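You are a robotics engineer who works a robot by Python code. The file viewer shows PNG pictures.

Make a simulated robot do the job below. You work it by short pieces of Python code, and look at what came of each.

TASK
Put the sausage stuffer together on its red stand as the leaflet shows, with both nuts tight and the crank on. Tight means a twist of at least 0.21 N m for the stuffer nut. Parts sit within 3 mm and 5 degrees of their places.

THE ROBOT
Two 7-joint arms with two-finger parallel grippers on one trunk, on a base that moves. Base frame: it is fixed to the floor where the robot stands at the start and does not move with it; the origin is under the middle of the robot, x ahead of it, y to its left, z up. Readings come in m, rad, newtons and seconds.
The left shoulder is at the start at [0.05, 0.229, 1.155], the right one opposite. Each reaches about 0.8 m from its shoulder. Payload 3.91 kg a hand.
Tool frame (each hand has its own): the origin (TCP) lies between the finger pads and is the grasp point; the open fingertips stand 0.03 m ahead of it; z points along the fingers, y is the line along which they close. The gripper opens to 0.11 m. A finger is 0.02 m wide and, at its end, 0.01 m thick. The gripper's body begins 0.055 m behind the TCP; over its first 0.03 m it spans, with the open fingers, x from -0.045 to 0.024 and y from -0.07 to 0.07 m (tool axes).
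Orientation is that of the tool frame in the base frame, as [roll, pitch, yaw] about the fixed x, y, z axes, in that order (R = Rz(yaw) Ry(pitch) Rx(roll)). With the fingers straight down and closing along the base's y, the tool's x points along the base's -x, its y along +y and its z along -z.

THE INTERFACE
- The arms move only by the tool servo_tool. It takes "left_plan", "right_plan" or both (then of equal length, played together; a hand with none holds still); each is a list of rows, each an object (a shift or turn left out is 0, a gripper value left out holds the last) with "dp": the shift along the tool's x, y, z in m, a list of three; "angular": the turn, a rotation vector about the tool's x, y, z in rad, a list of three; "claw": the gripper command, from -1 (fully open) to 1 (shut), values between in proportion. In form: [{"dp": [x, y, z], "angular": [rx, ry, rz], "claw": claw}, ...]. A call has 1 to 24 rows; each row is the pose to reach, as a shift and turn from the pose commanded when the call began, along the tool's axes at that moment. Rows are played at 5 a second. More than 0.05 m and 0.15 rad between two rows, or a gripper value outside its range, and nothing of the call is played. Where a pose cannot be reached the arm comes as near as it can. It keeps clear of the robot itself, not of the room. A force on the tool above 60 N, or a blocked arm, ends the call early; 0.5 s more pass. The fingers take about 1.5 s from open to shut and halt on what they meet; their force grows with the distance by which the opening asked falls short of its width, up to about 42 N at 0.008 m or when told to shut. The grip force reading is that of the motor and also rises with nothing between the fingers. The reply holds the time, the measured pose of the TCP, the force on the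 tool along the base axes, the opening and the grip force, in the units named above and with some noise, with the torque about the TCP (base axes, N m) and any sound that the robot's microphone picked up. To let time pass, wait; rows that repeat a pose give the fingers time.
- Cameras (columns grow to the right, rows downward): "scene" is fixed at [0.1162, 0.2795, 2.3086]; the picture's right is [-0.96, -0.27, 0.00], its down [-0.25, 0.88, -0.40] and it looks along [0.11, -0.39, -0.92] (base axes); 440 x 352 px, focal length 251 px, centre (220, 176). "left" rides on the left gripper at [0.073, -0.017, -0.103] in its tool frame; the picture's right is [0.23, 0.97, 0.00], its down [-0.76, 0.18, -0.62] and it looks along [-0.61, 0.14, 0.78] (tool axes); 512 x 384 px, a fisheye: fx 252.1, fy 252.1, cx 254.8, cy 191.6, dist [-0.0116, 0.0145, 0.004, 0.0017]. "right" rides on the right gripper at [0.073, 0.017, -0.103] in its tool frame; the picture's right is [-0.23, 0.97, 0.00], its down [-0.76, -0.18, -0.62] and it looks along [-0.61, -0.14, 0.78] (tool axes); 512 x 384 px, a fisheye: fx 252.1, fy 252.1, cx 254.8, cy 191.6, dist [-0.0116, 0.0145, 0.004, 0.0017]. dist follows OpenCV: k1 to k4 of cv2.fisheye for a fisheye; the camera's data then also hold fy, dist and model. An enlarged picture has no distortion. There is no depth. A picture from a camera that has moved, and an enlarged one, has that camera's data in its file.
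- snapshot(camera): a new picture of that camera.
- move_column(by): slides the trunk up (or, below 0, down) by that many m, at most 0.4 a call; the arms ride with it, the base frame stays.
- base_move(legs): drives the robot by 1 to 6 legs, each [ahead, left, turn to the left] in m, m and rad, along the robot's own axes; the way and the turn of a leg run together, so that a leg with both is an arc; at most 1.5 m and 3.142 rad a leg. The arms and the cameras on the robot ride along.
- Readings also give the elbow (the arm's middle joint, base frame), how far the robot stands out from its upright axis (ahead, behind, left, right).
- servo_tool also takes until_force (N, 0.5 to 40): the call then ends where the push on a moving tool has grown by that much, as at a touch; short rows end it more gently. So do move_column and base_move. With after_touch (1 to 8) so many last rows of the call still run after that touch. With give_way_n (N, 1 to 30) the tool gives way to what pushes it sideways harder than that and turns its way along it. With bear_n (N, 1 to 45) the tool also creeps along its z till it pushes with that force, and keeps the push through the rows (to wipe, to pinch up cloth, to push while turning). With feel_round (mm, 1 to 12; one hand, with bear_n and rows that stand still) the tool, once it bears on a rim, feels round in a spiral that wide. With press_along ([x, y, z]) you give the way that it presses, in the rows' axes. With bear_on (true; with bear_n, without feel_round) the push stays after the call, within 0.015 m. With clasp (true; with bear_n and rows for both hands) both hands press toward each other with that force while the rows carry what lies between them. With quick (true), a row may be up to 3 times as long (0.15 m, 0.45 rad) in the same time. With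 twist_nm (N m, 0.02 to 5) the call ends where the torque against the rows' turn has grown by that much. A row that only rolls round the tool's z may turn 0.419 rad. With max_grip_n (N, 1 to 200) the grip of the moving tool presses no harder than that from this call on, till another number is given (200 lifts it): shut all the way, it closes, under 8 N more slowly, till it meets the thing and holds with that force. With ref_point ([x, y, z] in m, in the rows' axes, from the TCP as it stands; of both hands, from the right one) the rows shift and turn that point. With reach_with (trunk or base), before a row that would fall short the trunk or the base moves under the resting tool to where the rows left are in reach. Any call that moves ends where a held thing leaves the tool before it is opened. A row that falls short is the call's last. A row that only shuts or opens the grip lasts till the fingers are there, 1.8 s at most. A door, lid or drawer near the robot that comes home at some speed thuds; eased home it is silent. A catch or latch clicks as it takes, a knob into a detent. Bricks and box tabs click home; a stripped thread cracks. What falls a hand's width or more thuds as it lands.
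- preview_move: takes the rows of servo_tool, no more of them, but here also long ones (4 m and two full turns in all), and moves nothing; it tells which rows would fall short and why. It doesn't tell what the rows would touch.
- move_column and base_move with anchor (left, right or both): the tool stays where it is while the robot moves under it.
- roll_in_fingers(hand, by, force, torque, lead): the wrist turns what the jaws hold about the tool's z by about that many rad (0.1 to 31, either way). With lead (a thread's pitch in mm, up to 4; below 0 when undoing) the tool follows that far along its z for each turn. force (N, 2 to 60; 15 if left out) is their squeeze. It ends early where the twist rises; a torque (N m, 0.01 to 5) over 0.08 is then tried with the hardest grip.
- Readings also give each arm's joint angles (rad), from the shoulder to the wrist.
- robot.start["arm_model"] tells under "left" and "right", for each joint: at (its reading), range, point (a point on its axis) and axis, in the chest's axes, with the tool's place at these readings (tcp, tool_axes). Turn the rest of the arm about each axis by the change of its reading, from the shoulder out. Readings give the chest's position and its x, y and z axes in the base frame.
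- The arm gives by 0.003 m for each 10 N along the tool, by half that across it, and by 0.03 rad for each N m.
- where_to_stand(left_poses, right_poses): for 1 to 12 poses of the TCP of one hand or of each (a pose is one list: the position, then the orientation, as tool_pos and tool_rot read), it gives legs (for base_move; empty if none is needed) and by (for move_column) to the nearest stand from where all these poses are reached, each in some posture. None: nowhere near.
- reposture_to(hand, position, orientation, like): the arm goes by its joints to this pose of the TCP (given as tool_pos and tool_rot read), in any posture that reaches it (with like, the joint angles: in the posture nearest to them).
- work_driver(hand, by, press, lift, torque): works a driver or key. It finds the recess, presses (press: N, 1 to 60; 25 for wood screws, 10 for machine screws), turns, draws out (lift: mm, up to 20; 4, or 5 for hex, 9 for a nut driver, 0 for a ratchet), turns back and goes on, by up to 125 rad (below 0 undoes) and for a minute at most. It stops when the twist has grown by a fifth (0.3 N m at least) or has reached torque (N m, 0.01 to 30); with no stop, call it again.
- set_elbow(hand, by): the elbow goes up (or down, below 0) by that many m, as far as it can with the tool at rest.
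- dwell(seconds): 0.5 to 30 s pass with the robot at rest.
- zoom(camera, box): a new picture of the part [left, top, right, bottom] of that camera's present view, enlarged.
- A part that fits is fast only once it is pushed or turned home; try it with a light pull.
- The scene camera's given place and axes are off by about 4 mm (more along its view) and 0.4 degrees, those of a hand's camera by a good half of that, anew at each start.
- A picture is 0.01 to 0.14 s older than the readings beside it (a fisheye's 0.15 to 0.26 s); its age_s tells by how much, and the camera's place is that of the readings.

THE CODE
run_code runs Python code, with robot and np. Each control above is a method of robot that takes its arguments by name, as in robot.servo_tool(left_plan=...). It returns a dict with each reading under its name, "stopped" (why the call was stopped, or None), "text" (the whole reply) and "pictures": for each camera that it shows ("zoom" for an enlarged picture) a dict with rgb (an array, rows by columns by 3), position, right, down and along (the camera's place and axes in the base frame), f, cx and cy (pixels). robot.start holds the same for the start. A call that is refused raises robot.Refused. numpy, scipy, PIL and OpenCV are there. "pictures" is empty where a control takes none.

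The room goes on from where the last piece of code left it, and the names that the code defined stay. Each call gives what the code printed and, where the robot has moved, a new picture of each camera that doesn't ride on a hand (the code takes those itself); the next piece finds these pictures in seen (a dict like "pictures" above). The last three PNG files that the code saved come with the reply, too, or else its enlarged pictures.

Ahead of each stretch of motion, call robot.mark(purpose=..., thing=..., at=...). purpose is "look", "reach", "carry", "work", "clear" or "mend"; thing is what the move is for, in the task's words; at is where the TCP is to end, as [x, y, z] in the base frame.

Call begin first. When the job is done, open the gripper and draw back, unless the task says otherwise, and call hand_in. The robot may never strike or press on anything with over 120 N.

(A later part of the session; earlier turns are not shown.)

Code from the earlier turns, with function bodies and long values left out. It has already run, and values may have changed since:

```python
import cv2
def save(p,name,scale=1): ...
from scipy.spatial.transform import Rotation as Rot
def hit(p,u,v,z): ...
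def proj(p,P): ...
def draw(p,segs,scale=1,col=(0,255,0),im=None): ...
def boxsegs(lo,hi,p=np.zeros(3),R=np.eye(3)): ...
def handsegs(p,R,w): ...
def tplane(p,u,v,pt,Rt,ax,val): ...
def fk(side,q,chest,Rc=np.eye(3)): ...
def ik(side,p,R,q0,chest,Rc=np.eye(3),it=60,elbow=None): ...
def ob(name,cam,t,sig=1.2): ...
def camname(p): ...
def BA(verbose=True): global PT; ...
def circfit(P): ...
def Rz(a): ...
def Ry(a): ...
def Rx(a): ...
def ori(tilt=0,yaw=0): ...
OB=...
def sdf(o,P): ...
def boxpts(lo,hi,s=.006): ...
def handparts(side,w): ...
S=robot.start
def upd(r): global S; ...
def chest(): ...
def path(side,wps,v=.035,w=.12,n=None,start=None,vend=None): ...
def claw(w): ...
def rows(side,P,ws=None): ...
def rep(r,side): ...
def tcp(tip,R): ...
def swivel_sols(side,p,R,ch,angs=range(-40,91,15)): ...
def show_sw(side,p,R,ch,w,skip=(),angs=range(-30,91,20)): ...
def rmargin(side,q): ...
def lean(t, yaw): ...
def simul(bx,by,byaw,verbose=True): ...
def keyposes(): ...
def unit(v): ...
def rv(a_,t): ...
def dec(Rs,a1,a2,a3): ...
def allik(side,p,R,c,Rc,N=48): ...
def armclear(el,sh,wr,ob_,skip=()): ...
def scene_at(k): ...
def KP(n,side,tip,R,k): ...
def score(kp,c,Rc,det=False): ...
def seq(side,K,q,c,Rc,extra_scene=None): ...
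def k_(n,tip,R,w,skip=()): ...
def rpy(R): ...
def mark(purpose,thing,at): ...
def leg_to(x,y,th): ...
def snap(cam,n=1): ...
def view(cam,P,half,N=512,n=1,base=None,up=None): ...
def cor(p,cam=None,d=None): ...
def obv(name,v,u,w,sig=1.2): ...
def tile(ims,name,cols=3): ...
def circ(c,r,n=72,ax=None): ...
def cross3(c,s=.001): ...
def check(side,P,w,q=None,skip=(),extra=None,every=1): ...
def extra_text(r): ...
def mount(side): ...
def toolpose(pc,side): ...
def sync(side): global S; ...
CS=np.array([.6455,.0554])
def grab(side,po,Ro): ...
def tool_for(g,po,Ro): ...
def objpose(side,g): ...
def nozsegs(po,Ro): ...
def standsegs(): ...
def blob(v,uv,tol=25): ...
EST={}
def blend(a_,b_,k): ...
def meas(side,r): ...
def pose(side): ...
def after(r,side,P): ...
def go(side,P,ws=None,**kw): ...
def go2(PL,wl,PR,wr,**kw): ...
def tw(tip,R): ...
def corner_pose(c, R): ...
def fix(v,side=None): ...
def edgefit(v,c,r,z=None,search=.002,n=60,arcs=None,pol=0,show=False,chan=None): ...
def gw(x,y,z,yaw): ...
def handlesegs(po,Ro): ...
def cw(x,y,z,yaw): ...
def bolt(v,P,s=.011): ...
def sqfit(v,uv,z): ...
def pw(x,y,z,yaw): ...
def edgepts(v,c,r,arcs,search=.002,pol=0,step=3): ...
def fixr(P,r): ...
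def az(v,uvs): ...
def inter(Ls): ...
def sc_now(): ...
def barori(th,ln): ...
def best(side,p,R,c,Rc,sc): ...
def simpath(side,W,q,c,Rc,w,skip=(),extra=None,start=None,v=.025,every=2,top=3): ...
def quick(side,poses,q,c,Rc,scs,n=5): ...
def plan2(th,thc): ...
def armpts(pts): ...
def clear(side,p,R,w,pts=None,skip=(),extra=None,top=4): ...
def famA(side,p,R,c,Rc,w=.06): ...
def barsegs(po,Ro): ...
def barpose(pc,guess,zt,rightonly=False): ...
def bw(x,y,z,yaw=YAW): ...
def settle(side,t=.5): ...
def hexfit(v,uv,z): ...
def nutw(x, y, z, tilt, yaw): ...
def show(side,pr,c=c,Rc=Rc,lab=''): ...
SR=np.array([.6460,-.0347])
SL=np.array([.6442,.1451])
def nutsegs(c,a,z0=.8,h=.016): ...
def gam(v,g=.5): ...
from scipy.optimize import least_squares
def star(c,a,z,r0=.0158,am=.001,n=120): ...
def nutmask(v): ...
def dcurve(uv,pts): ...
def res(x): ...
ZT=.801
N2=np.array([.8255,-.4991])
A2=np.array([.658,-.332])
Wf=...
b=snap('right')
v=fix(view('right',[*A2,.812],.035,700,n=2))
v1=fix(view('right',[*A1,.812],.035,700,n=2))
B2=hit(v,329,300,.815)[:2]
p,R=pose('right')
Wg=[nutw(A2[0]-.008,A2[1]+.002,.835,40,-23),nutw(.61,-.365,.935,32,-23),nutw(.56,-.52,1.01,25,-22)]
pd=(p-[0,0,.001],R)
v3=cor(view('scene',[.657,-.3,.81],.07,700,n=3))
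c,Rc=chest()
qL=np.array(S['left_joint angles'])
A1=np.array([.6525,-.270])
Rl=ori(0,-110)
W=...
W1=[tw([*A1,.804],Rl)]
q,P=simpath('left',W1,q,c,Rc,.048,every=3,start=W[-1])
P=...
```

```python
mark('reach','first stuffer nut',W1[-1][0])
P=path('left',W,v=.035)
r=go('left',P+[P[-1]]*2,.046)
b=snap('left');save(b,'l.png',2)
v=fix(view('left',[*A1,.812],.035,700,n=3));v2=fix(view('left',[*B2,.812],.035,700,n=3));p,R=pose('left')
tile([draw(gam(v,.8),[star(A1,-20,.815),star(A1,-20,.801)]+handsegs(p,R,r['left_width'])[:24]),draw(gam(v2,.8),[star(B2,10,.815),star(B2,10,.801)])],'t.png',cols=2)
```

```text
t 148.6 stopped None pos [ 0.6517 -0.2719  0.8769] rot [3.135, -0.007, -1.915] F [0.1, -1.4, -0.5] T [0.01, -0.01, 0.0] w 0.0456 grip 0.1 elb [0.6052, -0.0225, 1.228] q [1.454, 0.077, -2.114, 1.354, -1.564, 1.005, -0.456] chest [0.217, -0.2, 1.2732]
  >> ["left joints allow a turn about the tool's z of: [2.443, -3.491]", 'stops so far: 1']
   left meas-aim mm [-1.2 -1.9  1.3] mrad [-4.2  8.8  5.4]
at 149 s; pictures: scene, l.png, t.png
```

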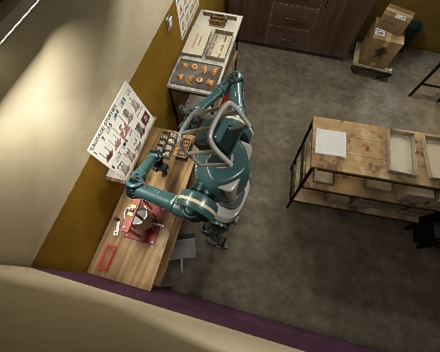

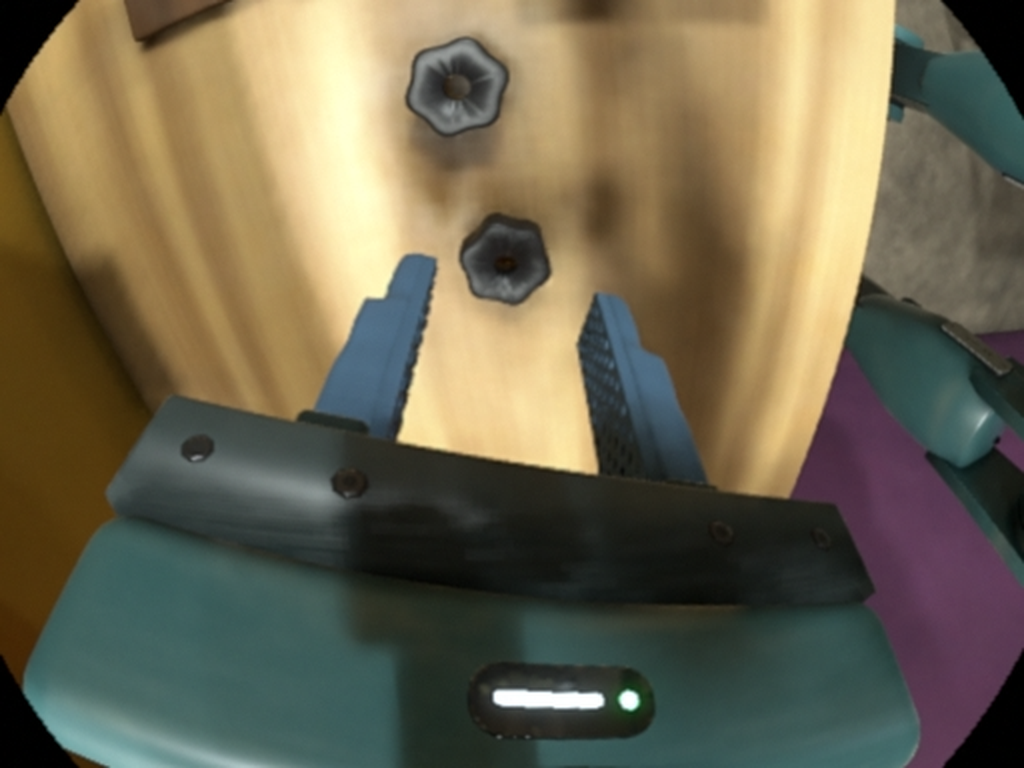

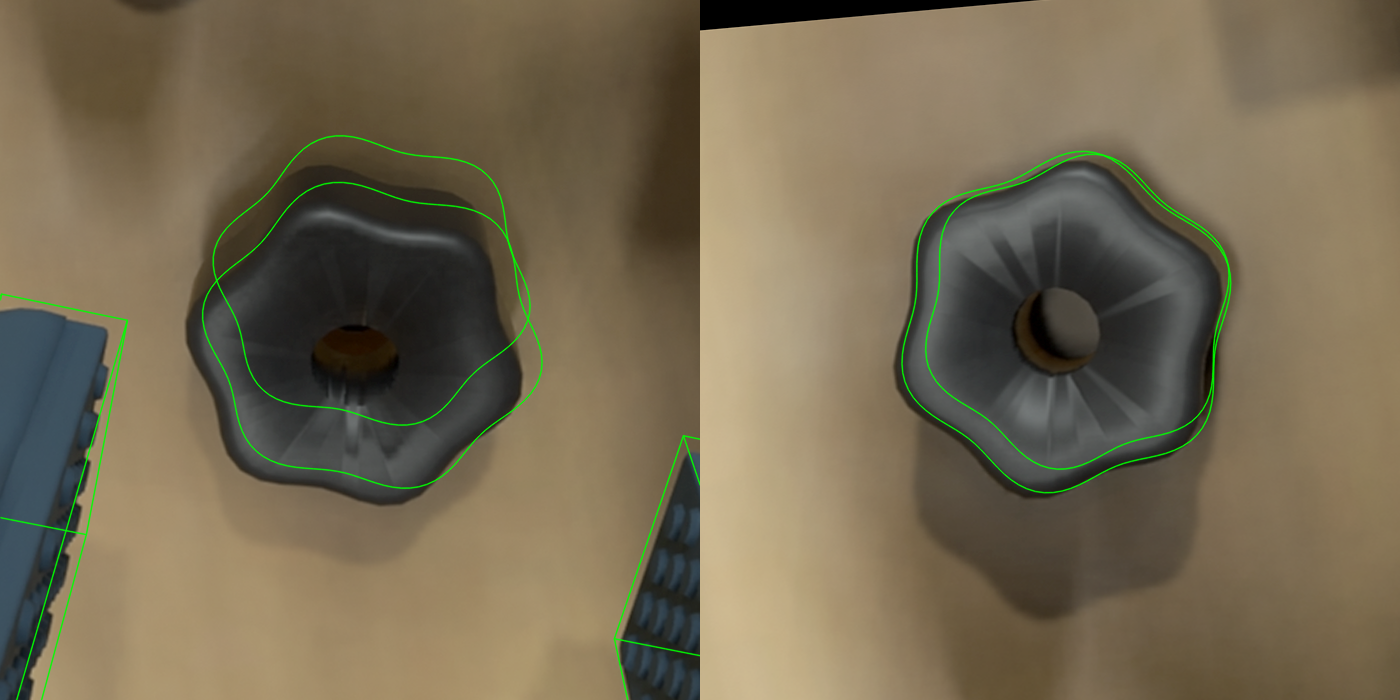

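```python
def grad(v):
    im=cv2.GaussianBlur(np.log(v['rgb'].astype(np.float32)+8),(0,0),1.5);gx=cv2.Sobel(im,cv2.CV_32F,1,0);gy=cv2.Sobel(im,cv2.CV_32F,0,1);return np.sqrt((gx**2+gy**2).sum(2))
def starpick(v,top,bot,hole,c0,a0,z0,free_z=False,h=.0135):
    def res(x):
        cc=x[:2]/1000;z=x[3]/1000 if free_z else z0
        o=list(dcurve(proj(v,star(cc,x[2],z+h-.0005,.01591,.00111)),top))
        if len(bot): o+=list(dcurve(proj(v,star(cc,x[2],z+.0005,.01591,.00111)),bot))
        if hole is not None: o+=list(proj(v,[*cc,z+h])[0]-hole)
        return o+[(x[3]-z0*1000)*.01]
    s=least_squares(res,[c0[0]*1000,c0[1]*1000,a0,z0*1000]);print(np.round(s.x,2),np.round(s.fun,1));return s.x
top=[(187,328),(205,378),(226,440),(250,476),(325,489),(385,504),(420,495),(470,443),(515,405),(521,385)]
bot=[(320,166),(290,176),(255,225),(205,280),(385,184),(450,191),(480,215)]
x=starpick(v,top,bot,(354,364),A1,-20,.801);x2=starpick(v,top,bot,(354,364),A1,-20,.801,True)
top2=[(380,161),(355,165),(290,193),(228,212),(216,240),(207,310),(194,370),(205,400),(270,447),(325,495),(355,495),(420,468),(495,446),(513,415),(515,345),(522,290),(505,255),(450,215)]
y=starpick(v2,top2,[],(356,331),B2,10,.801);y2=starpick(v2,top2,[],(356,331),B2,10,.801,True)
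print(pose('left'))
```

```text
[ 654.38 -267.41  -19.48  801.  ] [0.2 3.3 2.5 2.5 2.1 4.1 5.1 4.2 4.9 5.1 4.  2.9 5.5 7.9 3.9 3.3 1.8 2.8 0.5 0. ]
[ 654.66 -265.66  -19.67  797.09] [ 3.2  0.1  0.2  1.2  1.3  0.6  0.9  0.4  0.5  0.4  0.1  0.8  2.4  4.8  0.2  1.   2.3  2.3 -0.1 -0. ]
[ 661.74 -332.44    8.78  801.  ] [2.5 1.1 0.3 3.6 0.4 2.9 0.5 1.1 3.3 3.7 3.3 1.8 4.3 8.8 3.3 4.2 5.4 4.  2.  0.9 0. ]
[ 661.78 -332.41    8.86  800.56] [ 2.1  0.8  0.7  4.   0.   3.3  0.9  0.7  2.9  3.3  2.9  1.4  4.7  9.1  3.8  3.7  5.1  3.6  2.   0.9 -0. ]
(array([ 0.6521, -0.2707,  0.8755]), array([[-0.3402, -0.9403, -0.0031],
       [-0.9403,  0.3402, -0.0015],
       [ 0.0024,  0.0024, -1.    ]]))
at 149 s; pictures: none, as the robot has not moved
```

```python
A1=np.array([.6545,-.2670])
W1=[tw([*A1,.822],Rl),tw([*A1,.8038],Rl)]
mark('reach','first stuffer nut',W1[-1][0])
P=path('left',W1,v=.016)
r=go('left',P+[P[-1]]*2,[.044]*(len(P)+1)+[0])
v=fix(view('left',[*A1,.812],.03,700,n=3));p,R=pose('left')
tile([gam(v,.7),draw(gam(v,.7),[star(A1,-20,.8145),star(A1,-20,.801),circ([*A1,.8145],.0042)]+handsegs(p,R,r['left_width'])[:24])],'t.png',cols=2)
```

```text
t 150.7 stopped None pos [ 0.6532 -0.2666  0.8343] rot [-3.141, -0.002, -1.916] F [-0.5, -0.1, 0.8] T [0.0, 0.0, 0.0] w 0.0271 grip 42.5 elb [0.5992, -0.0281, 1.1978] q [1.365, 0.054, -2.145, 1.26, -1.604, 0.951, -0.487] chest [0.2169, -0.2, 1.2732]
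  >> ["left joints allow a turn about the tool's z of: [2.443, -3.491]", 'stops so far: 1']
   left meas-aim mm [-1.2  0.2  1.2] mrad [-2.4 -0.1  3.4]
at 151 s; pictures: scene, t.png
```

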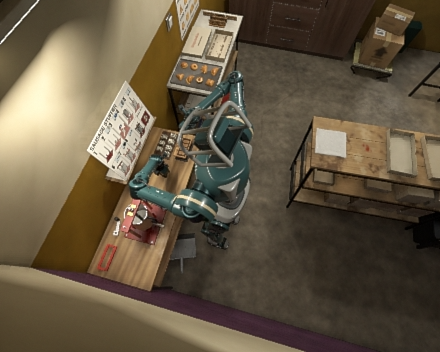

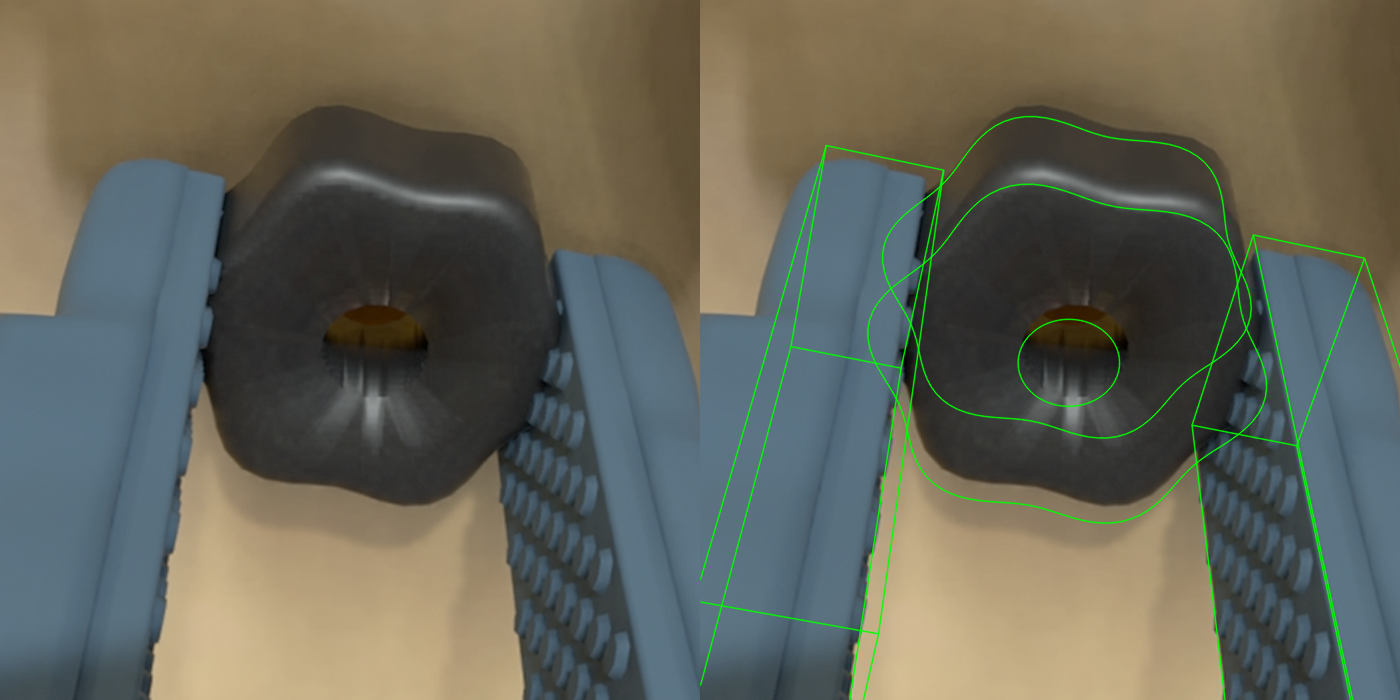

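```python
top=[(225,445),(250,474),(330,487),(400,504),(425,503),(460,486),(490,455)]
bot=[(335,106),(305,112),(285,128),(400,127),(440,130),(490,138),(520,163),(250,170)]
for fz in(False,True):
    x=starpick(v,top,bot,(375,349),A1,-20,.801,fz);p,R=pose('left');print(R.T@(np.r_[x[:2],x[3]]/1000-p)*1000)
```

```text
[ 653.85 -268.18  -19.86  801.  ] [ 4.7  2.9  2.   4.3  5.3  4.6  2.6  3.4  2.7  3.1  5.3  1.9  2.8  2.2  0.  -0.5  1.   0. ]
[ 1.2256 -0.1916 33.2047]
[ 653.99 -266.99  -19.27  798.77] [ 0.7  0.7  1.3  0.1  1.4  1.5  0.7  0.   0.1  1.   2.2  0.2  0.2  1.6  2.5 -0.7 -0.3 -0. ]
[ 0.0572  0.08   35.4365]
at 151 s; pictures: none, as the robot has not moved
```

```python
gN=np.array([.0004,0,.0345])
R2=ori(0,-70)
W2=[tw([A1[0]-.003,A1[1]+.005,.90],Rl),tw([.638,-.155,1.075],ori(0,-92)),tw([.644,-.065,1.128],ori(0,-74)),tw([*SR,1.126],R2)]
q,_=simpath('left',W2,np.array(S['left_joint angles']),*chest(),.028,every=3,skip=['nutA'],v=.035)
mark('carry','first stuffer nut',tw([*SR,1.088],R2)[0])
P=path('left',W2,v=.035)
r=go('left',P+[P[-1]]*2,0)
b=snap('left');save(b,'l.png',2)
p,R=pose('left');nb=p+R@gN
v=fix(view('left',[*SR,1.085],.03,700,n=3));v2=fix(view('left',[*CS[:2],1.09],.03,700,n=1)) if False else v
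tile([gam(v,.8),draw(gam(v,.8),[star(nb,20,nb[2]+.0135),star(nb,20,nb[2]),circ([*SR,1.0835],.0033),circ([*SR,1.067],.004)])],'t.png',cols=2)
```

```text
0 [ 0.654 -0.267  0.849] e0 m0.43 j3 [ 0.6  -0.02  1.21] [(33, 'finger', 'nutB'), (33, 'wrist', 'shelf'), (42, 'wrist', 'leaf')] (59, 'fore', 'shelf')
3 [ 0.651 -0.259  0.949] e0 m0.51 j3 [0.61 0.01 1.28] [(32, 'body', 'shelf'), (40, 'body', 'leaf'), (44, 'wrist', 'leaf')] (68, 'fore', 'leaf')
6 [ 0.642 -0.209  1.046] e0 m0.57 j3 [0.6  0.07 1.34] [(50, 'body', 'leaf'), (53, 'wrist', 'leaf'), (68, 'body', 'shelf')] (77, 'fore', 'leaf')
9 [ 0.639 -0.136  1.122] e0 m0.55 j4 [0.56 0.15 1.38] [(55, 'body', 'leaf'), (56, 'wrist', 'leaf'), (69, 'cam', 'leaf')] (84, 'fore', 'leaf')
12 [ 0.645 -0.045  1.157] e0 m0.49 j4 [0.51 0.22 1.38] [(41, 'cam', 'leaf'), (44, 'finger', 'studR'), (57, 'stalk', 'leaf')] (106, 'fore', 'leaf')
13 [ 0.646 -0.035  1.156] e0 m0.49 j4 [0.51 0.23 1.37] [(38, 'cam', 'leaf'), (43, 'finger', 'studR'), (55, 'stalk', 'leaf')] (112, 'fore', 'leaf')
t 154.0 stopped None pos [ 0.6451 -0.0336  1.1561] rot [3.138, 0.002, -1.221] F [0.1, 0.5, 0.7] T [0.01, -0.01, -0.05] w 0.0271 grip 42.6 elb [0.502, 0.2282, 1.3771] q [2.169, 0.942, -2.04, 2.03, -1.248, 1.454, -0.08] chest [0.2166, -0.1993, 1.2714]
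  >> ["left joints allow a turn about the tool's z of: [2.967, -3.142]", 'stops so far: 1']
   left meas-aim mm [-0.9  1.9  0.1] mrad [-0.3  4.1  1.7]
at 154 s; pictures: scene, l.png, t.png
```

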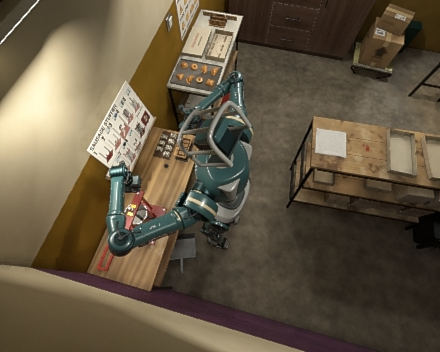

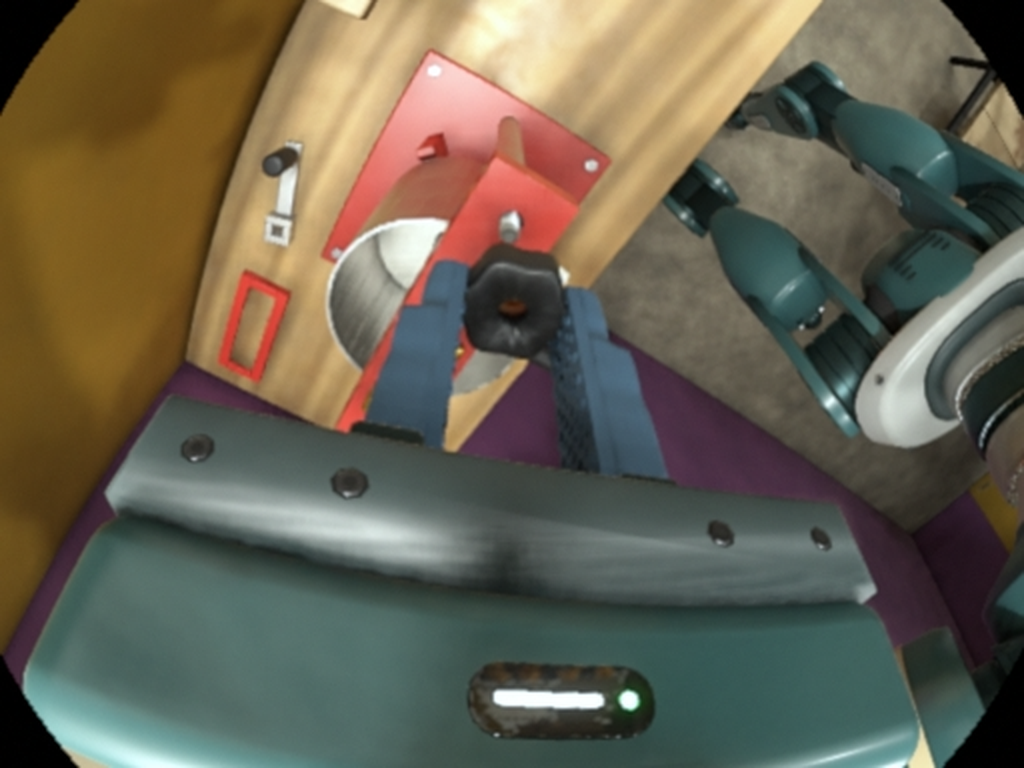

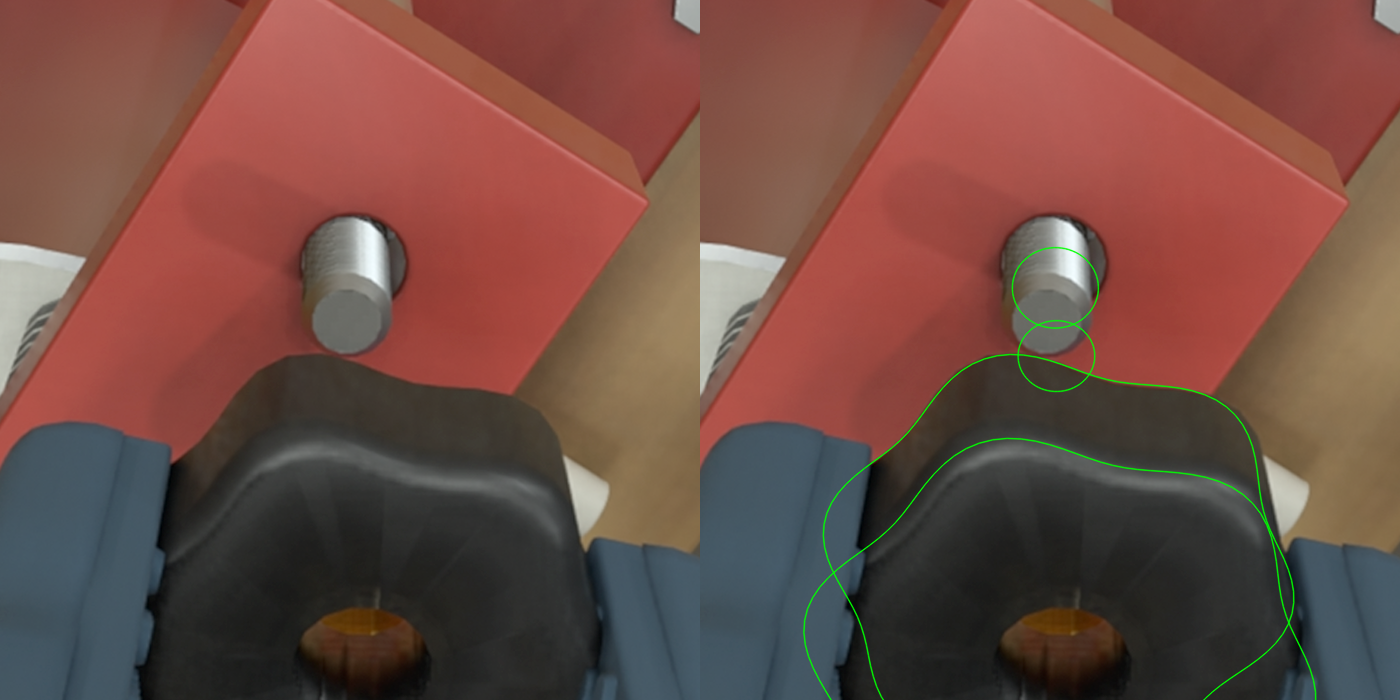

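```python
ms=[]
for i in range(6):
    pc=robot.snapshot(camera='left')['pictures']['left'];ms.append(toolpose(pc,'left'))
pm=np.mean([m[0] for m in ms],0);Rm=Rot.from_matrix([m[1] for m in ms]).mean().as_matrix()
print('tool mean-EST',np.round((pm-EST['left'][0])*1000,2),np.round(Rot.from_matrix(Rm@EST['left'][1].T).as_rotvec()*1000,1),'sd',np.std([m[0] for m in ms],0)*1000)
vs={k:fix(view('left',PT[k],.02,400,n=2)) for k in('BR','FR','BL')}
for k in vs: print(k,bolt(vs[k],PT[k])[1:])
tile([draw(vs[k],cross3(PT[k])) for k in vs],'t.png')
v=fix(view('left',[*SR,1.085],.03,700,n=4));VS=v
for z in(1.0835,1.081,1.079): print(z,hit(v,347,321,z))
for z in(1.067,1.064): 
    a,b_=hit(v,648,201,z),hit(v,312,-3,z);print(z,hit(v,355,265,z),a,b_)
```

```text
tool mean-EST [-0.61  2.    0.06] [-1.1  2.7  2. ] sd [0. 0. 0.]
BR (array([ 0. , -0.8]), 0, 0.0057)
FR (array([0.8, 0. ]), 0, 0.0057)
BL (array([ 0.8, -1.4]), 0, 0.0057)
1.0835 [ 0.6484 -0.037   1.0835]
1.081 [ 0.6479 -0.0361  1.081 ]
1.079 [ 0.6474 -0.0355  1.079 ]
1.067 [ 0.6472 -0.0366  1.067 ] [ 0.6282 -0.0565  1.067 ] [ 0.6642 -0.0556  1.067 ]
1.064 [ 0.6466 -0.0357  1.064 ] [ 0.6273 -0.0559  1.064 ] [ 0.6639 -0.0549  1.064 ]
at 154 s; pictures: t.png
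```

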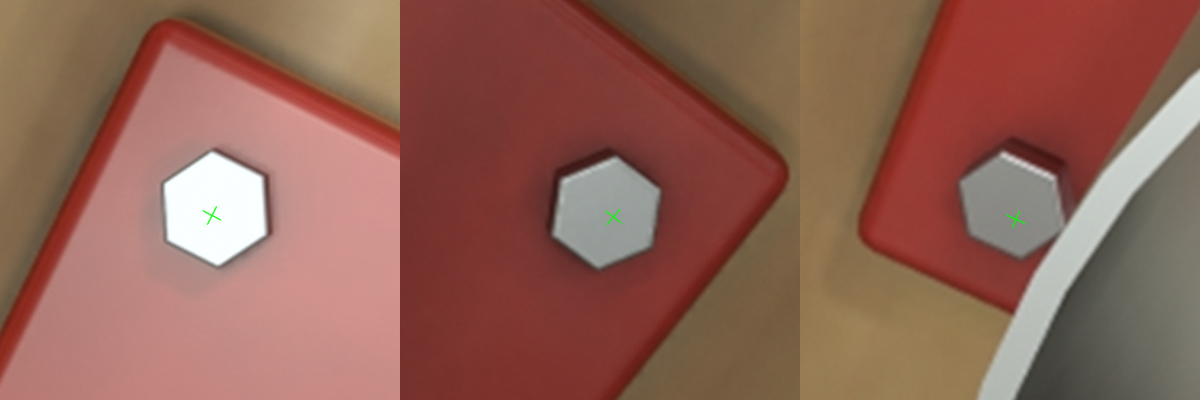

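```python
T=np.array([.6481,-.0365,1.0855])
tp=T-R2@gN
mark('carry','first stuffer nut',tp-[0,0,.005])
P=path('left',[(tp+[0,0,.015],R2),(tp,R2)],v=.014)
r=go('left',P+[P[-1]],0)
p,R=pose('left')
r=go('left',[(p,R)]*3,0,bear_n=7,feel_round=4)
print(r['text'])
p,R=pose('left');nb=p+R@gN;print('nut bottom',nb)
v=fix(view('left',nb+[0,0,.005],.03,700,n=3));v3=cor(view('scene',[*SR,1.085],.05,700,n=3))
tile([gam(v,.6),v3],'t.png',cols=2)
```

```text
t 155.3 stopped None pos [ 0.6474 -0.0368  1.12  ] rot [3.138, 0.003, -1.221] F [-0.1, 0.2, -0.6] T [0.01, 0.01, -0.01] w 0.0271 grip 41.7 elb [0.5136, 0.2266, 1.3638] q [2.089, 0.925, -2.068, 2.037, -1.323, 1.381, -0.058] chest [0.2167, -0.1993, 1.2714]
  >> ["left joints allow a turn about the tool's z of: [2.967, -3.142]", 'stops so far: 1']
   left meas-aim mm [-0.2 -0.3 -0.1] mrad [2.1 4.5 0.7]
t 163.5 stopped stopped in row 3 (left hand): it sank and bears again, or is held from two sides; the commanded pose is now the measured one pos [ 0.6455 -0.0339  1.1052] rot [-3.141, -0.003, -1.219] F [0.0, -0.3, 0.3] T [0.0, -0.01, 0.0] w 0.0271 grip 41.5 elb [0.512, 0.2305, 1.3532] q [2.053, 0.949, -2.065, 2.058, -1.368, 1.363, -0.049] chest [0.2166, -0.1994, 1.2713]
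  >> ["left joints allow a turn about the tool's z of: [2.967, -3.142]", 'the left tool went since the first touch: [-0.0023, 0.0042, -0.011]', 'stops so far: 1', 'stopped in row 3 (left hand): it sank and bears again, or is held from two sides; the commanded pose is now the measured one']
   left meas-aim mm [ -1.9   2.7 -13.9] mrad [-2.1 -2.3  2. ]
time: 163.5
left_tool_pos: [0.6455, -0.0339, 1.1052]
left_tool_rot: [-3.141, -0.003, -1.219]
left_wrist_force: [0.0, -0.3, 0.3]
left_mean force: [-0.28, -0.05, 5.62]
left_ft_torque: [0.0, -0.01, 0.0]
left_width: 0.0271
left_finger_force: 41.5
left_joint angles: [2.053, 0.949, -2.065, 2.058, -1.368, 1.363, -0.049]
left_elbow: [0.512, 0.2305, 1.3532]
right_tool_pos: [0.557, -0.5197, 1.0423]
right_tool_rot: [-3.139, -0.436, -0.387]
right_wrist_force: [-0.9, -0.8, 0.5]
right_mean force: [0.0, -0.01, -0.02]
right_ft_torque: [0.03, 0.0, 0.0]
right_width: 0.0405
right_finger_force: 0.1
right_joint angles: [1.513, 1.216, -1.751, 2.382, -2.196, 1.372, 1.492]
right_elbow: [0.3086, -0.7297, 1.2625]
left joints allow a turn about the tool's z of: [2.967, -3.142]
the left tool went since the first touch: [-0.0023, 0.0042, -0.011]
trunk travel left (down, up): [-0.492, 0.011]
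robot x, y, heading: [0.2217, -0.1989, -0.15]
stands out: [0.474, 0.295, 0.54, 0.573]
chest position: [0.2166, -0.1994, 1.2713]
chest axes: [[0.9883, -0.1524, 0.0], [0.1524, 0.9883, 0.0001], [0.0, -0.0001, 1.0]]
stops so far: 1
stopped in row 3 (left hand): it sank and bears again, or is held from two sides; the commanded pose is now the measured one
nut bottom [ 0.6461 -0.034   1.0716]
at 163 s; pictures: scene, t.png
```

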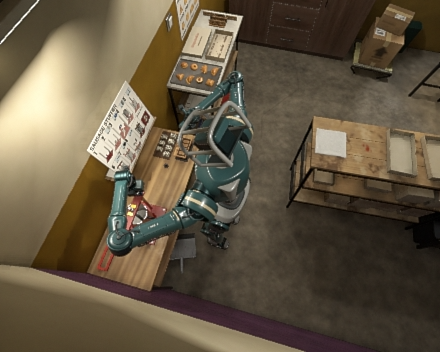

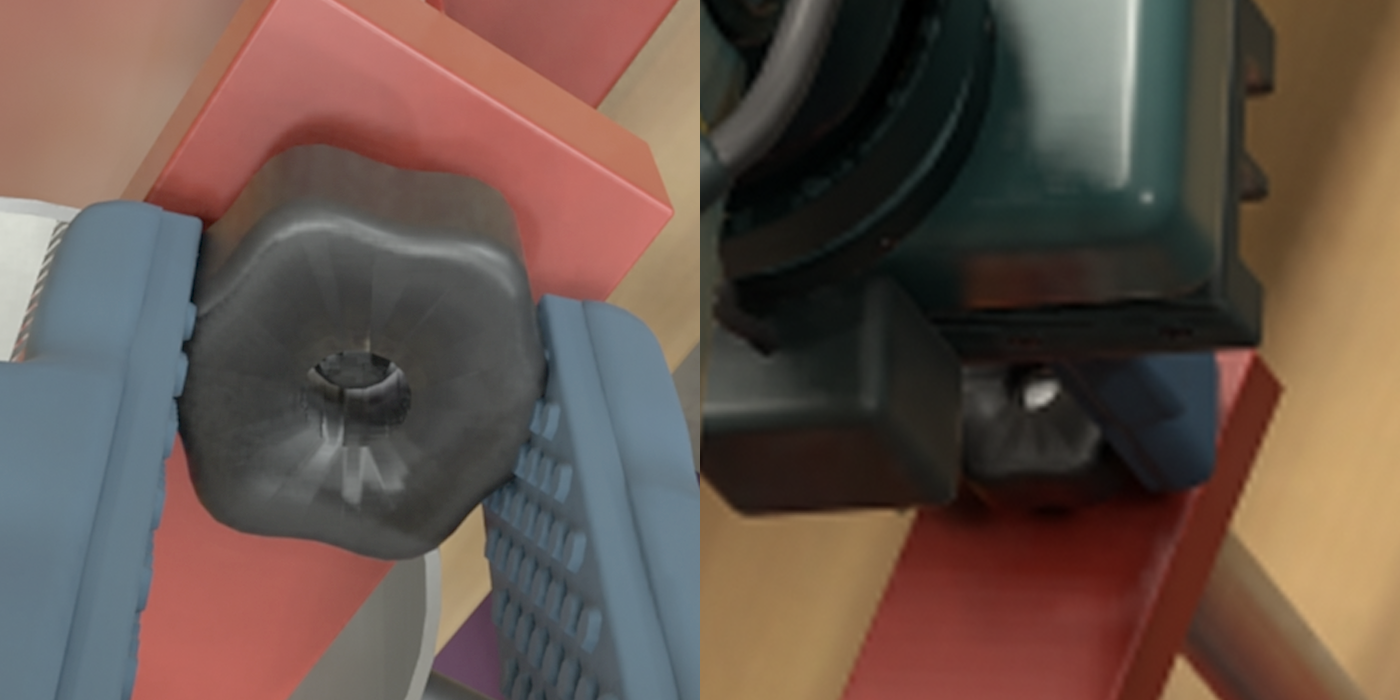

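```python
p,R=pose('left')
mark('work','first stuffer nut',p-[0,0,.004])
r=upd(robot.roll_in_fingers(hand='left',by=28,force=15,torque=.32,lead=1.25));print(r['text']);EST['left']=meas('left',r)
p,R=pose('left')
v=fix(view('left',[.646,-.034,1.076],.03,700,n=3));v3=cor(view('scene',[*SR,1.08],.05,700,n=3))
tile([gam(v,.6),v3],'t.png',cols=2)
```

```text
time: 222.7
left_tool_pos: [0.6468, -0.0359, 1.1027]
left_tool_rot: [3.134, -0.007, 2.434]
left_wrist_force: [0.2, -0.5, -0.3]
left_mean force: [-0.07, -0.01, 0.07]
left_ft_torque: [0.03, -0.01, 0.03]
left_width: 0.0427
left_finger_force: 0.1
left_joint angles: [1.227, 0.934, -1.096, 2.051, -1.667, 1.845, -2.641]
left_elbow: [0.5251, 0.2254, 1.2151]
right_tool_pos: [0.557, -0.5197, 1.0422]
right_tool_rot: [-3.139, -0.436, -0.387]
right_wrist_force: [-0.2, 1.4, 0.0]
right_mean force: [-0.13, 0.23, 0.13]
right_ft_torque: [0.0, 0.05, -0.01]
right_width: 0.0405
right_finger_force: 0.1
right_joint angles: [1.506, 1.215, -1.754, 2.381, -2.206, 1.367, 1.496]
right_elbow: [0.3152, -0.7326, 1.2628]
trunk travel left (down, up): [-0.492, 0.011]
robot x, y, heading: [0.2217, -0.1989, -0.15]
stands out: [0.45, 0.295, 0.537, 0.573]
chest position: [0.2175, -0.1992, 1.2748]
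chest axes: [[0.9883, -0.1524, 0.0], [0.1524, 0.9883, 0.0], [0.0, 0.0, 1.0]]
stops so far: 1
fingers rolled: 18.326
strokes: 7
at 223 s; pictures: scene, t.png
```

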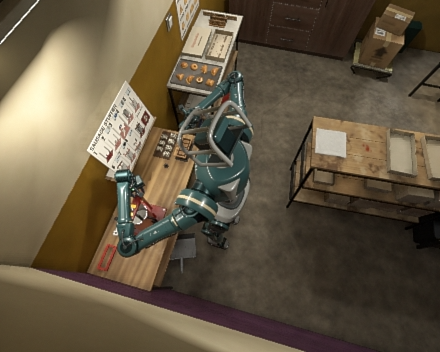

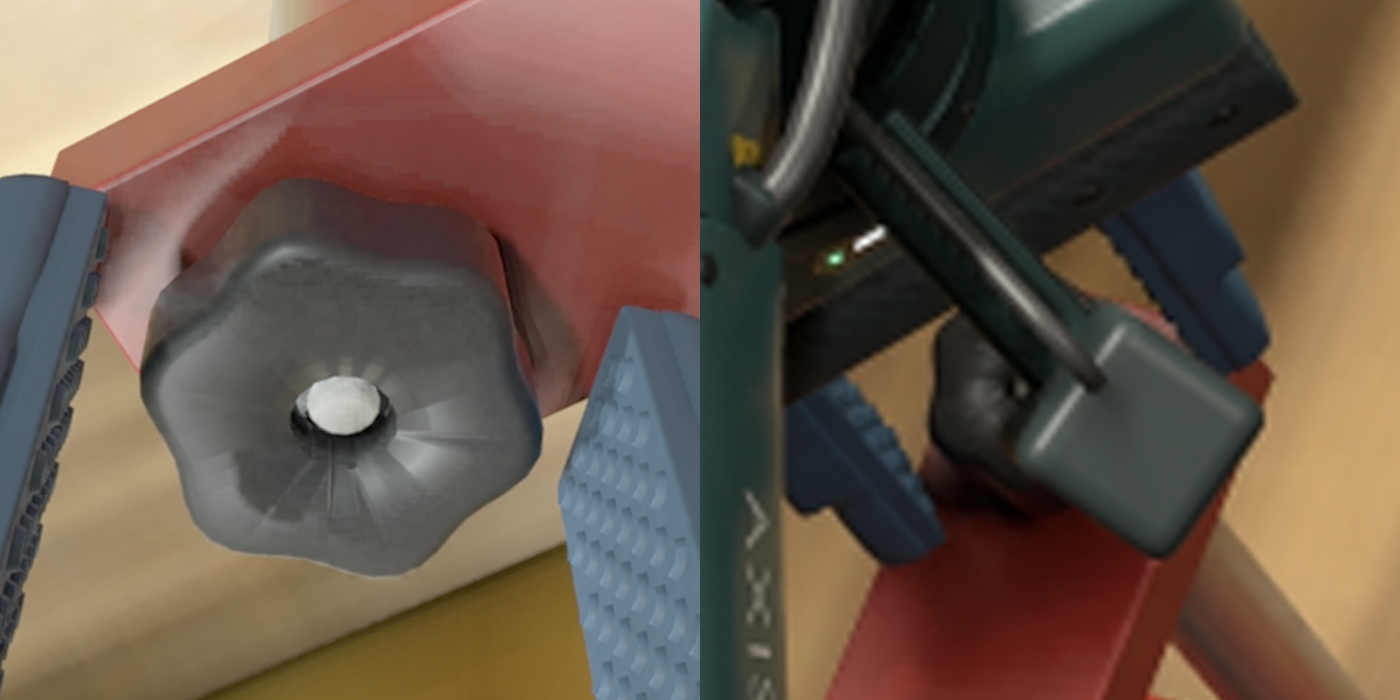

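```python
p,R=pose('left')
mark('work','first stuffer nut',p-[0,0,.003])
r=upd(robot.roll_in_fingers(hand='left',by=22,force=15,torque=.32,lead=1.25));print(r['text']);EST['left']=meas('left',r)
p,R=pose('left')
v=fix(view('left',[.646,-.034,1.076],.03,700,n=3));v3=cor(view('scene',[*SR,1.08],.05,700,n=3))
tile([gam(v,.6),v3],'t.png',cols=2)
```

```text
time: 265.9
left_tool_pos: [0.6459, -0.0361, 1.1023]
left_tool_rot: [-3.136, 0.012, -0.667]
left_wrist_force: [0.3, -0.2, -0.1]
left_mean force: [-0.21, 0.58, -0.02]
left_ft_torque: [0.02, 0.0, -0.02]
left_width: 0.0428
left_finger_force: 0.0
left_joint angles: [1.103, 0.887, -0.942, 2.047, -1.721, 1.937, 0.529]
left_elbow: [0.5246, 0.2143, 1.1899]
right_tool_pos: [0.557, -0.5197, 1.0422]
right_tool_rot: [-3.139, -0.436, -0.387]
right_wrist_force: [0.3, 0.1, 0.3]
right_mean force: [0.17, -0.25, -0.04]
right_ft_torque: [0.03, -0.01, 0.03]
right_width: 0.0405
right_finger_force: 0.1
right_joint angles: [1.506, 1.215, -1.754, 2.381, -2.206, 1.367, 1.496]
right_elbow: [0.3152, -0.7326, 1.2628]
trunk travel left (down, up): [-0.495, 0.008]
robot x, y, heading: [0.2217, -0.1989, -0.15]
stands out: [0.498, 0.295, 0.53, 0.573]
chest position: [0.2175, -0.1992, 1.2748]
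chest axes: [[0.9883, -0.1524, 0.0], [0.1524, 0.9883, 0.0], [0.0, 0.0, 1.0]]
stops so far: 1
fingers rolled: 7.226
strokes: 5
stopped: the twist at the wrist rose to the torque asked for
at 266 s; pictures: scene, t.png
```

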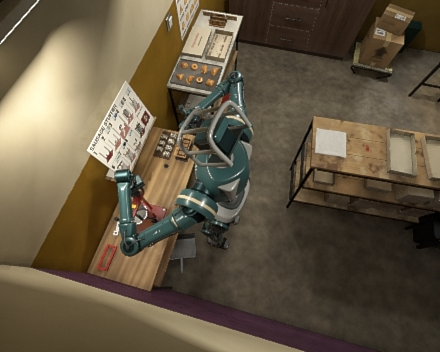

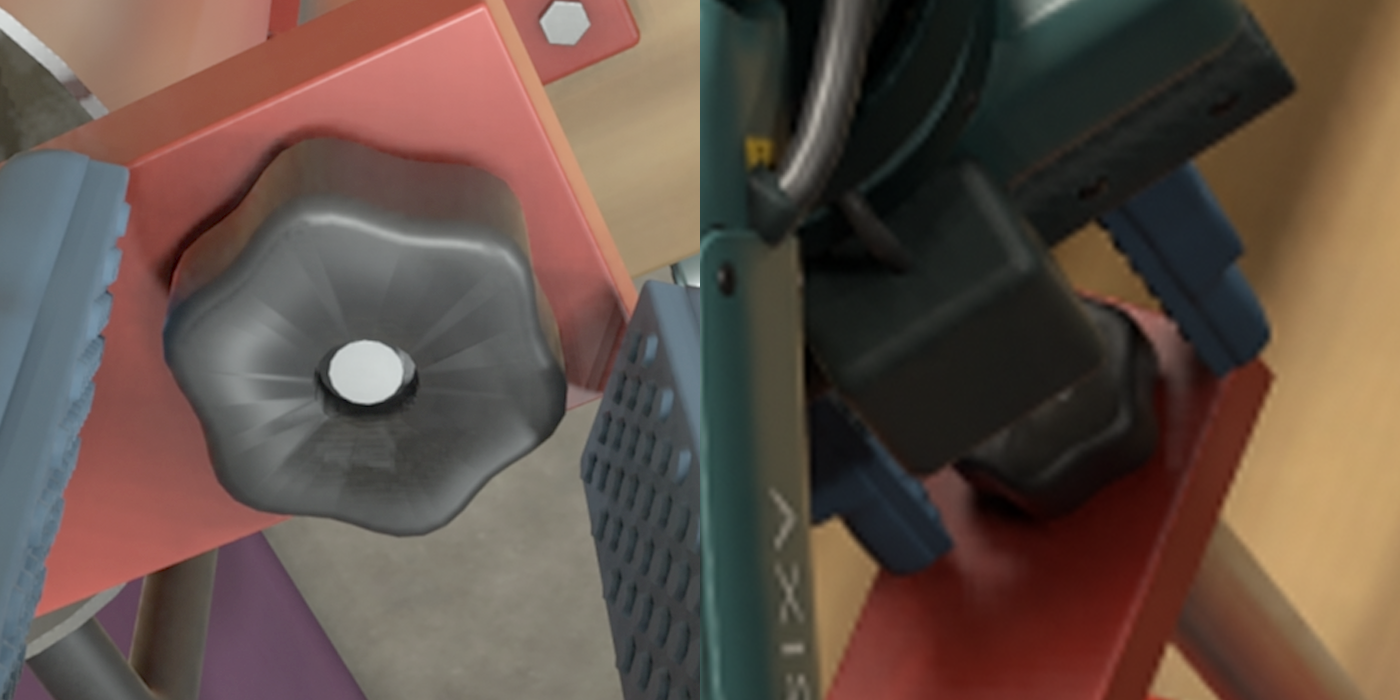

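```python
OB.pop('nutA');OB['nutR']=('c',np.array([.646,-.035]),.017,1.067,1.084)
c,Rc=chest();qL=np.array(S['left_joint angles']);p,R=pose('left')
B2=np.array([.6615,-.3326]);Rl=ori(0,-81)
W=[(p+[0,-.005,.035],R),tw([.638,-.17,1.08],ori(0,-65)),tw([B2[0]-.006,B2[1]+.012,.90],Rl),tw([*B2,.845],Rl),tw([*B2,.804],Rl)]
q,P=simpath('left',W,qL,c,Rc,.044,every=2,v=.035);print(np.round(q,2))
show('left',(p,R),c,Rc,'here');show('left',W[-1],c,Rc,'B2')
```

```text
0 [ 0.646 -0.037  1.121] e0 m0.03 j6 [0.53 0.21 1.2 ] [(8, 'finger', 'nutR'), (14, 'cam', 'leaf'), (18, 'finger', 'studR')] (105, 'elbow', 'barP')
2 [ 0.644 -0.071  1.133] e0 m0.02 j6 [0.55 0.19 1.21] [(16, 'cam', 'leaf'), (19, 'finger', 'nutR'), (22, 'finger', 'studR')] (90, 'fore', 'leaf')
4 [ 0.639 -0.15   1.116] e0 m0.05 j6 [0.58 0.12 1.2 ] [(35, 'cam', 'leaf'), (52, 'body', 'leaf'), (53, 'stalk', 'leaf')] (58, 'elbow', 'spindle')
6 [ 0.639 -0.208  1.088] e0 m0.11 j6 [0.59 0.07 1.19] [(27, 'elbow', 'spindle'), (43, 'cam', 'leaf'), (44, 'upper', 'spindle')] (27, 'elbow', 'spindle')
8 [ 0.644 -0.261  1.036] e0 m0.22 j6 [0.59 0.03 1.17] [(14, 'elbow', 'spindle'), (31, 'upper', 'spindle'), (38, 'elbow', 'brassP')] (14, 'elbow', 'spindle')
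10 [ 0.651 -0.303  0.972] e0 m0.36 j6 [ 0.58 -0.01  1.15] [(19, 'elbow', 'nutR'), (27, 'elbow', 'barP'), (28, 'elbow', 'spindle')] (19, 'elbow', 'nutR')
12 [ 0.659 -0.328  0.908] e0 m0.40 j2 [ 0.57 -0.04  1.13] [(13, 'elbow', 'nutR'), (20, 'elbow', 'barP'), (25, 'elbow', 'studR')] (13, 'elbow', 'nutR')
14 [ 0.662 -0.333  0.845] e0 m0.32 j2 [ 0.55 -0.06  1.11] [(4, 'finger', 'nutB'), (23, 'elbow', 'barP'), (24, 'elbow', 'nutR')] (23, 'elbow', 'barP')
15 [ 0.662 -0.333  0.834] e0 m0.31 j2 [ 0.55 -0.07  1.1 ] [(4, 'finger', 'nutB'), (25, 'elbow', 'barP'), (26, 'wrist', 'shelf')] (25, 'elbow', 'barP')
[ 0.98 -0.09 -1.48  0.94 -2.14  1.34 -0.19]
here A [((0.53, 0.22, 1.19), 0.05), ((0.53, 0.23, 1.23), 0.2), ((0.52, 0.24, 1.27), 0.35), ((0.52, 0.23, 1.31), 0.46), ((0.52, 0.23, 1.36), 0.46), ((0.52, 0.22, 1.38), 0.15), ((0.51, 0.21, 1.4), 0.24), ((0.51, 0.2, 1.42), 0.15), ((0.51, 0.19, 1.43), 0.06), ((0.51, 0.17, 1.45), 0.09)]
here B [((0.53, 0.22, 1.19), 0.05), ((0.53, 0.23, 1.23), 0.2), ((0.52, 0.24, 1.27), 0.35), ((0.52, 0.23, 1.31), 0.4), ((0.52, 0.23, 1.36), 0.38), ((0.52, 0.22, 1.38), 0.15), ((0.51, 0.21, 1.4), 0.24), ((0.51, 0.2, 1.42), 0.15), ((0.51, 0.19, 1.43), 0.06), ((0.51, 0.17, 1.45), 0.09)]
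B2 A [((0.48, -0.09, 1.05), 0.05), ((0.5, -0.08, 1.06), 0.24), ((0.53, -0.07, 1.08), 0.29), ((0.55, -0.07, 1.1), 0.31), ((0.56, -0.07, 1.13), 0.31), ((0.57, -0.08, 1.16), 0.28), ((0.58, -0.09, 1.19), 0.23), ((0.58, -0.11, 1.21), 0.15)]
B2 B [((0.45, -0.12, 1.04), 0.05), ((0.46, -0.11, 1.04), 0.11), ((0.48, -0.09, 1.05), 0.17), ((0.5, -0.08, 1.06), 0.22), ((0.51, -0.08, 1.07), 0.19), ((0.53, -0.07, 1.08), 0.13), ((0.54, -0.07, 1.1), 0.08), ((0.55, -0.07, 1.11), 0.03)]
at 266 s; pictures: none, as the robot has not moved
```

```python
mark('clear','first stuffer nut',pose('left')[0])
r=upd(robot.set_elbow(hand='left',by=.17));rep(r,'left');extra_text(r);EST['left']=meas('left',r)
c,Rc=chest();qL=np.array(S['left_joint angles']);p,R=pose('left')
W=[(p+[0,-.003,.035],ori(0,-50)),tw([.638,-.17,1.085],ori(0,-72)),tw([B2[0]-.008,B2[1]+.012,.90],Rl),tw([*B2,.845],Rl),tw([*B2,.804],Rl)]
q,P=simpath('left',W,qL,c,Rc,.044,every=2,v=.035);print(np.round(q,2))
for yw in(-30,-80,-140,-200):
    o=allik('left',*tw([*SL,1.073],ori(0,yw)),c,Rc,N=72);k=o[2]>0;print(yw,o[1][k,1].max())
```

```text
t 267.9 stopped None pos [ 0.6458 -0.0361  1.1025] rot [-3.136, 0.012, -0.666] F [0.4, 0.1, -0.8] T [-0.01, 0.02, -0.03] w 0.0428 grip 0.1 elb [0.5167, 0.2237, 1.3636] q [2.082, 0.911, -2.126, 2.047, -1.354, 1.328, 0.51] chest [0.217, -0.2006, 1.2747]
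  >> ['stops so far: 1']
0 [ 0.646 -0.036  1.114] e0 m0.45 j3 [0.51 0.22 1.37] [(4, 'finger', 'nutR'), (15, 'cam', 'leaf'), (16, 'finger', 'barP')] (109, 'fore', 'leaf')
2 [ 0.646 -0.045  1.137] e0 m0.47 j4 [0.51 0.22 1.38] [(20, 'cam', 'leaf'), (23, 'finger', 'nutR'), (25, 'finger', 'studR')] (106, 'fore', 'leaf')
4 [ 0.64  -0.12   1.126] e0 m0.53 j4 [0.55 0.16 1.38] [(38, 'cam', 'leaf'), (49, 'finger', 'nutR'), (50, 'body', 'leaf')] (83, 'fore', 'leaf')
6 [ 0.638 -0.188  1.107] e0 m0.60 j3 [0.58 0.1  1.38] [(50, 'cam', 'leaf'), (52, 'body', 'leaf'), (57, 'wrist', 'leaf')] (82, 'fore', 'leaf')
8 [ 0.641 -0.241  1.064] e0 m0.58 j3 [0.6  0.04 1.35] [(50, 'body', 'leaf'), (50, 'cam', 'leaf'), (54, 'wrist', 'leaf')] (78, 'fore', 'leaf')
10 [ 0.646 -0.286  1.003] e0 m0.51 j2 [ 0.61 -0.01  1.31] [(39, 'body', 'shelf'), (45, 'body', 'leaf'), (48, 'cam', 'leaf')] (73, 'fore', 'leaf')
12 [ 0.653 -0.318  0.938] e0 m0.37 j2 [ 0.6  -0.05  1.26] [(31, 'body', 'shelf'), (38, 'cam', 'shelf'), (40, 'body', 'leaf')] (67, 'fore', 'leaf')
14 [ 0.662 -0.333  0.872] e0 m0.27 j2 [ 0.59 -0.08  1.21] [(27, 'finger', 'nutB'), (27, 'wrist', 'shelf'), (34, 'wrist', 'leaf')] (58, 'fore', 'shelf')
16 [ 0.662 -0.333  0.834] e0 m0.23 j2 [ 0.58 -0.09  1.19] [(4, 'finger', 'nutB'), (26, 'wrist', 'shelf'), (35, 'body', 'stampH')] (54, 'fore', 'shelf')
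[ 1.31 -0.17 -2.14  0.94 -1.48  1.   -0.1 ]
-30 0.31394676582409753
-80 0.31394676582409753
-140 0.31394676582409753
-200 0.31394676582409753
at 268 s; pictures: scene
```

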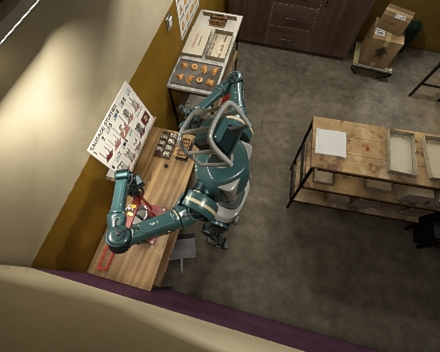

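```python
mark('reach','second stuffer nut',W[-1][0])
P=path('left',W[:-1],v=.035)
r=go('left',P+[P[-1]]*2,.044)
v=fix(view('left',[*B2,.812],.03,700,n=3));p,R=pose('left');v3=cor(view('scene',[*SR,1.075],.04,700,n=4))
tile([draw(gam(v,.8),[star(B2,9,.8145),star(B2,9,.801)]+handsegs(p,R,r['left_width'])[:24]),v3],'t.png',cols=2)
```

```text
t 271.6 stopped None pos [ 0.663  -0.3304  0.8747] rot [-3.139, -0.002, -1.413] F [0.2, 0.4, -0.1] T [0.01, -0.02, -0.01] w 0.0441 grip 0.1 elb [0.5867, -0.0828, 1.2168] q [1.408, -0.12, -2.108, 1.072, -1.464, 1.04, -0.051] chest [0.2184, -0.1996, 1.2731]
  >> ["left joints allow a turn about the tool's z of: [2.793, -3.142]", 'stops so far: 1']
   left meas-aim mm [ 2.5  2.  -0.6] mrad [-0.8 -2.2  1.9]
at 272 s; pictures: scene, t.png
```

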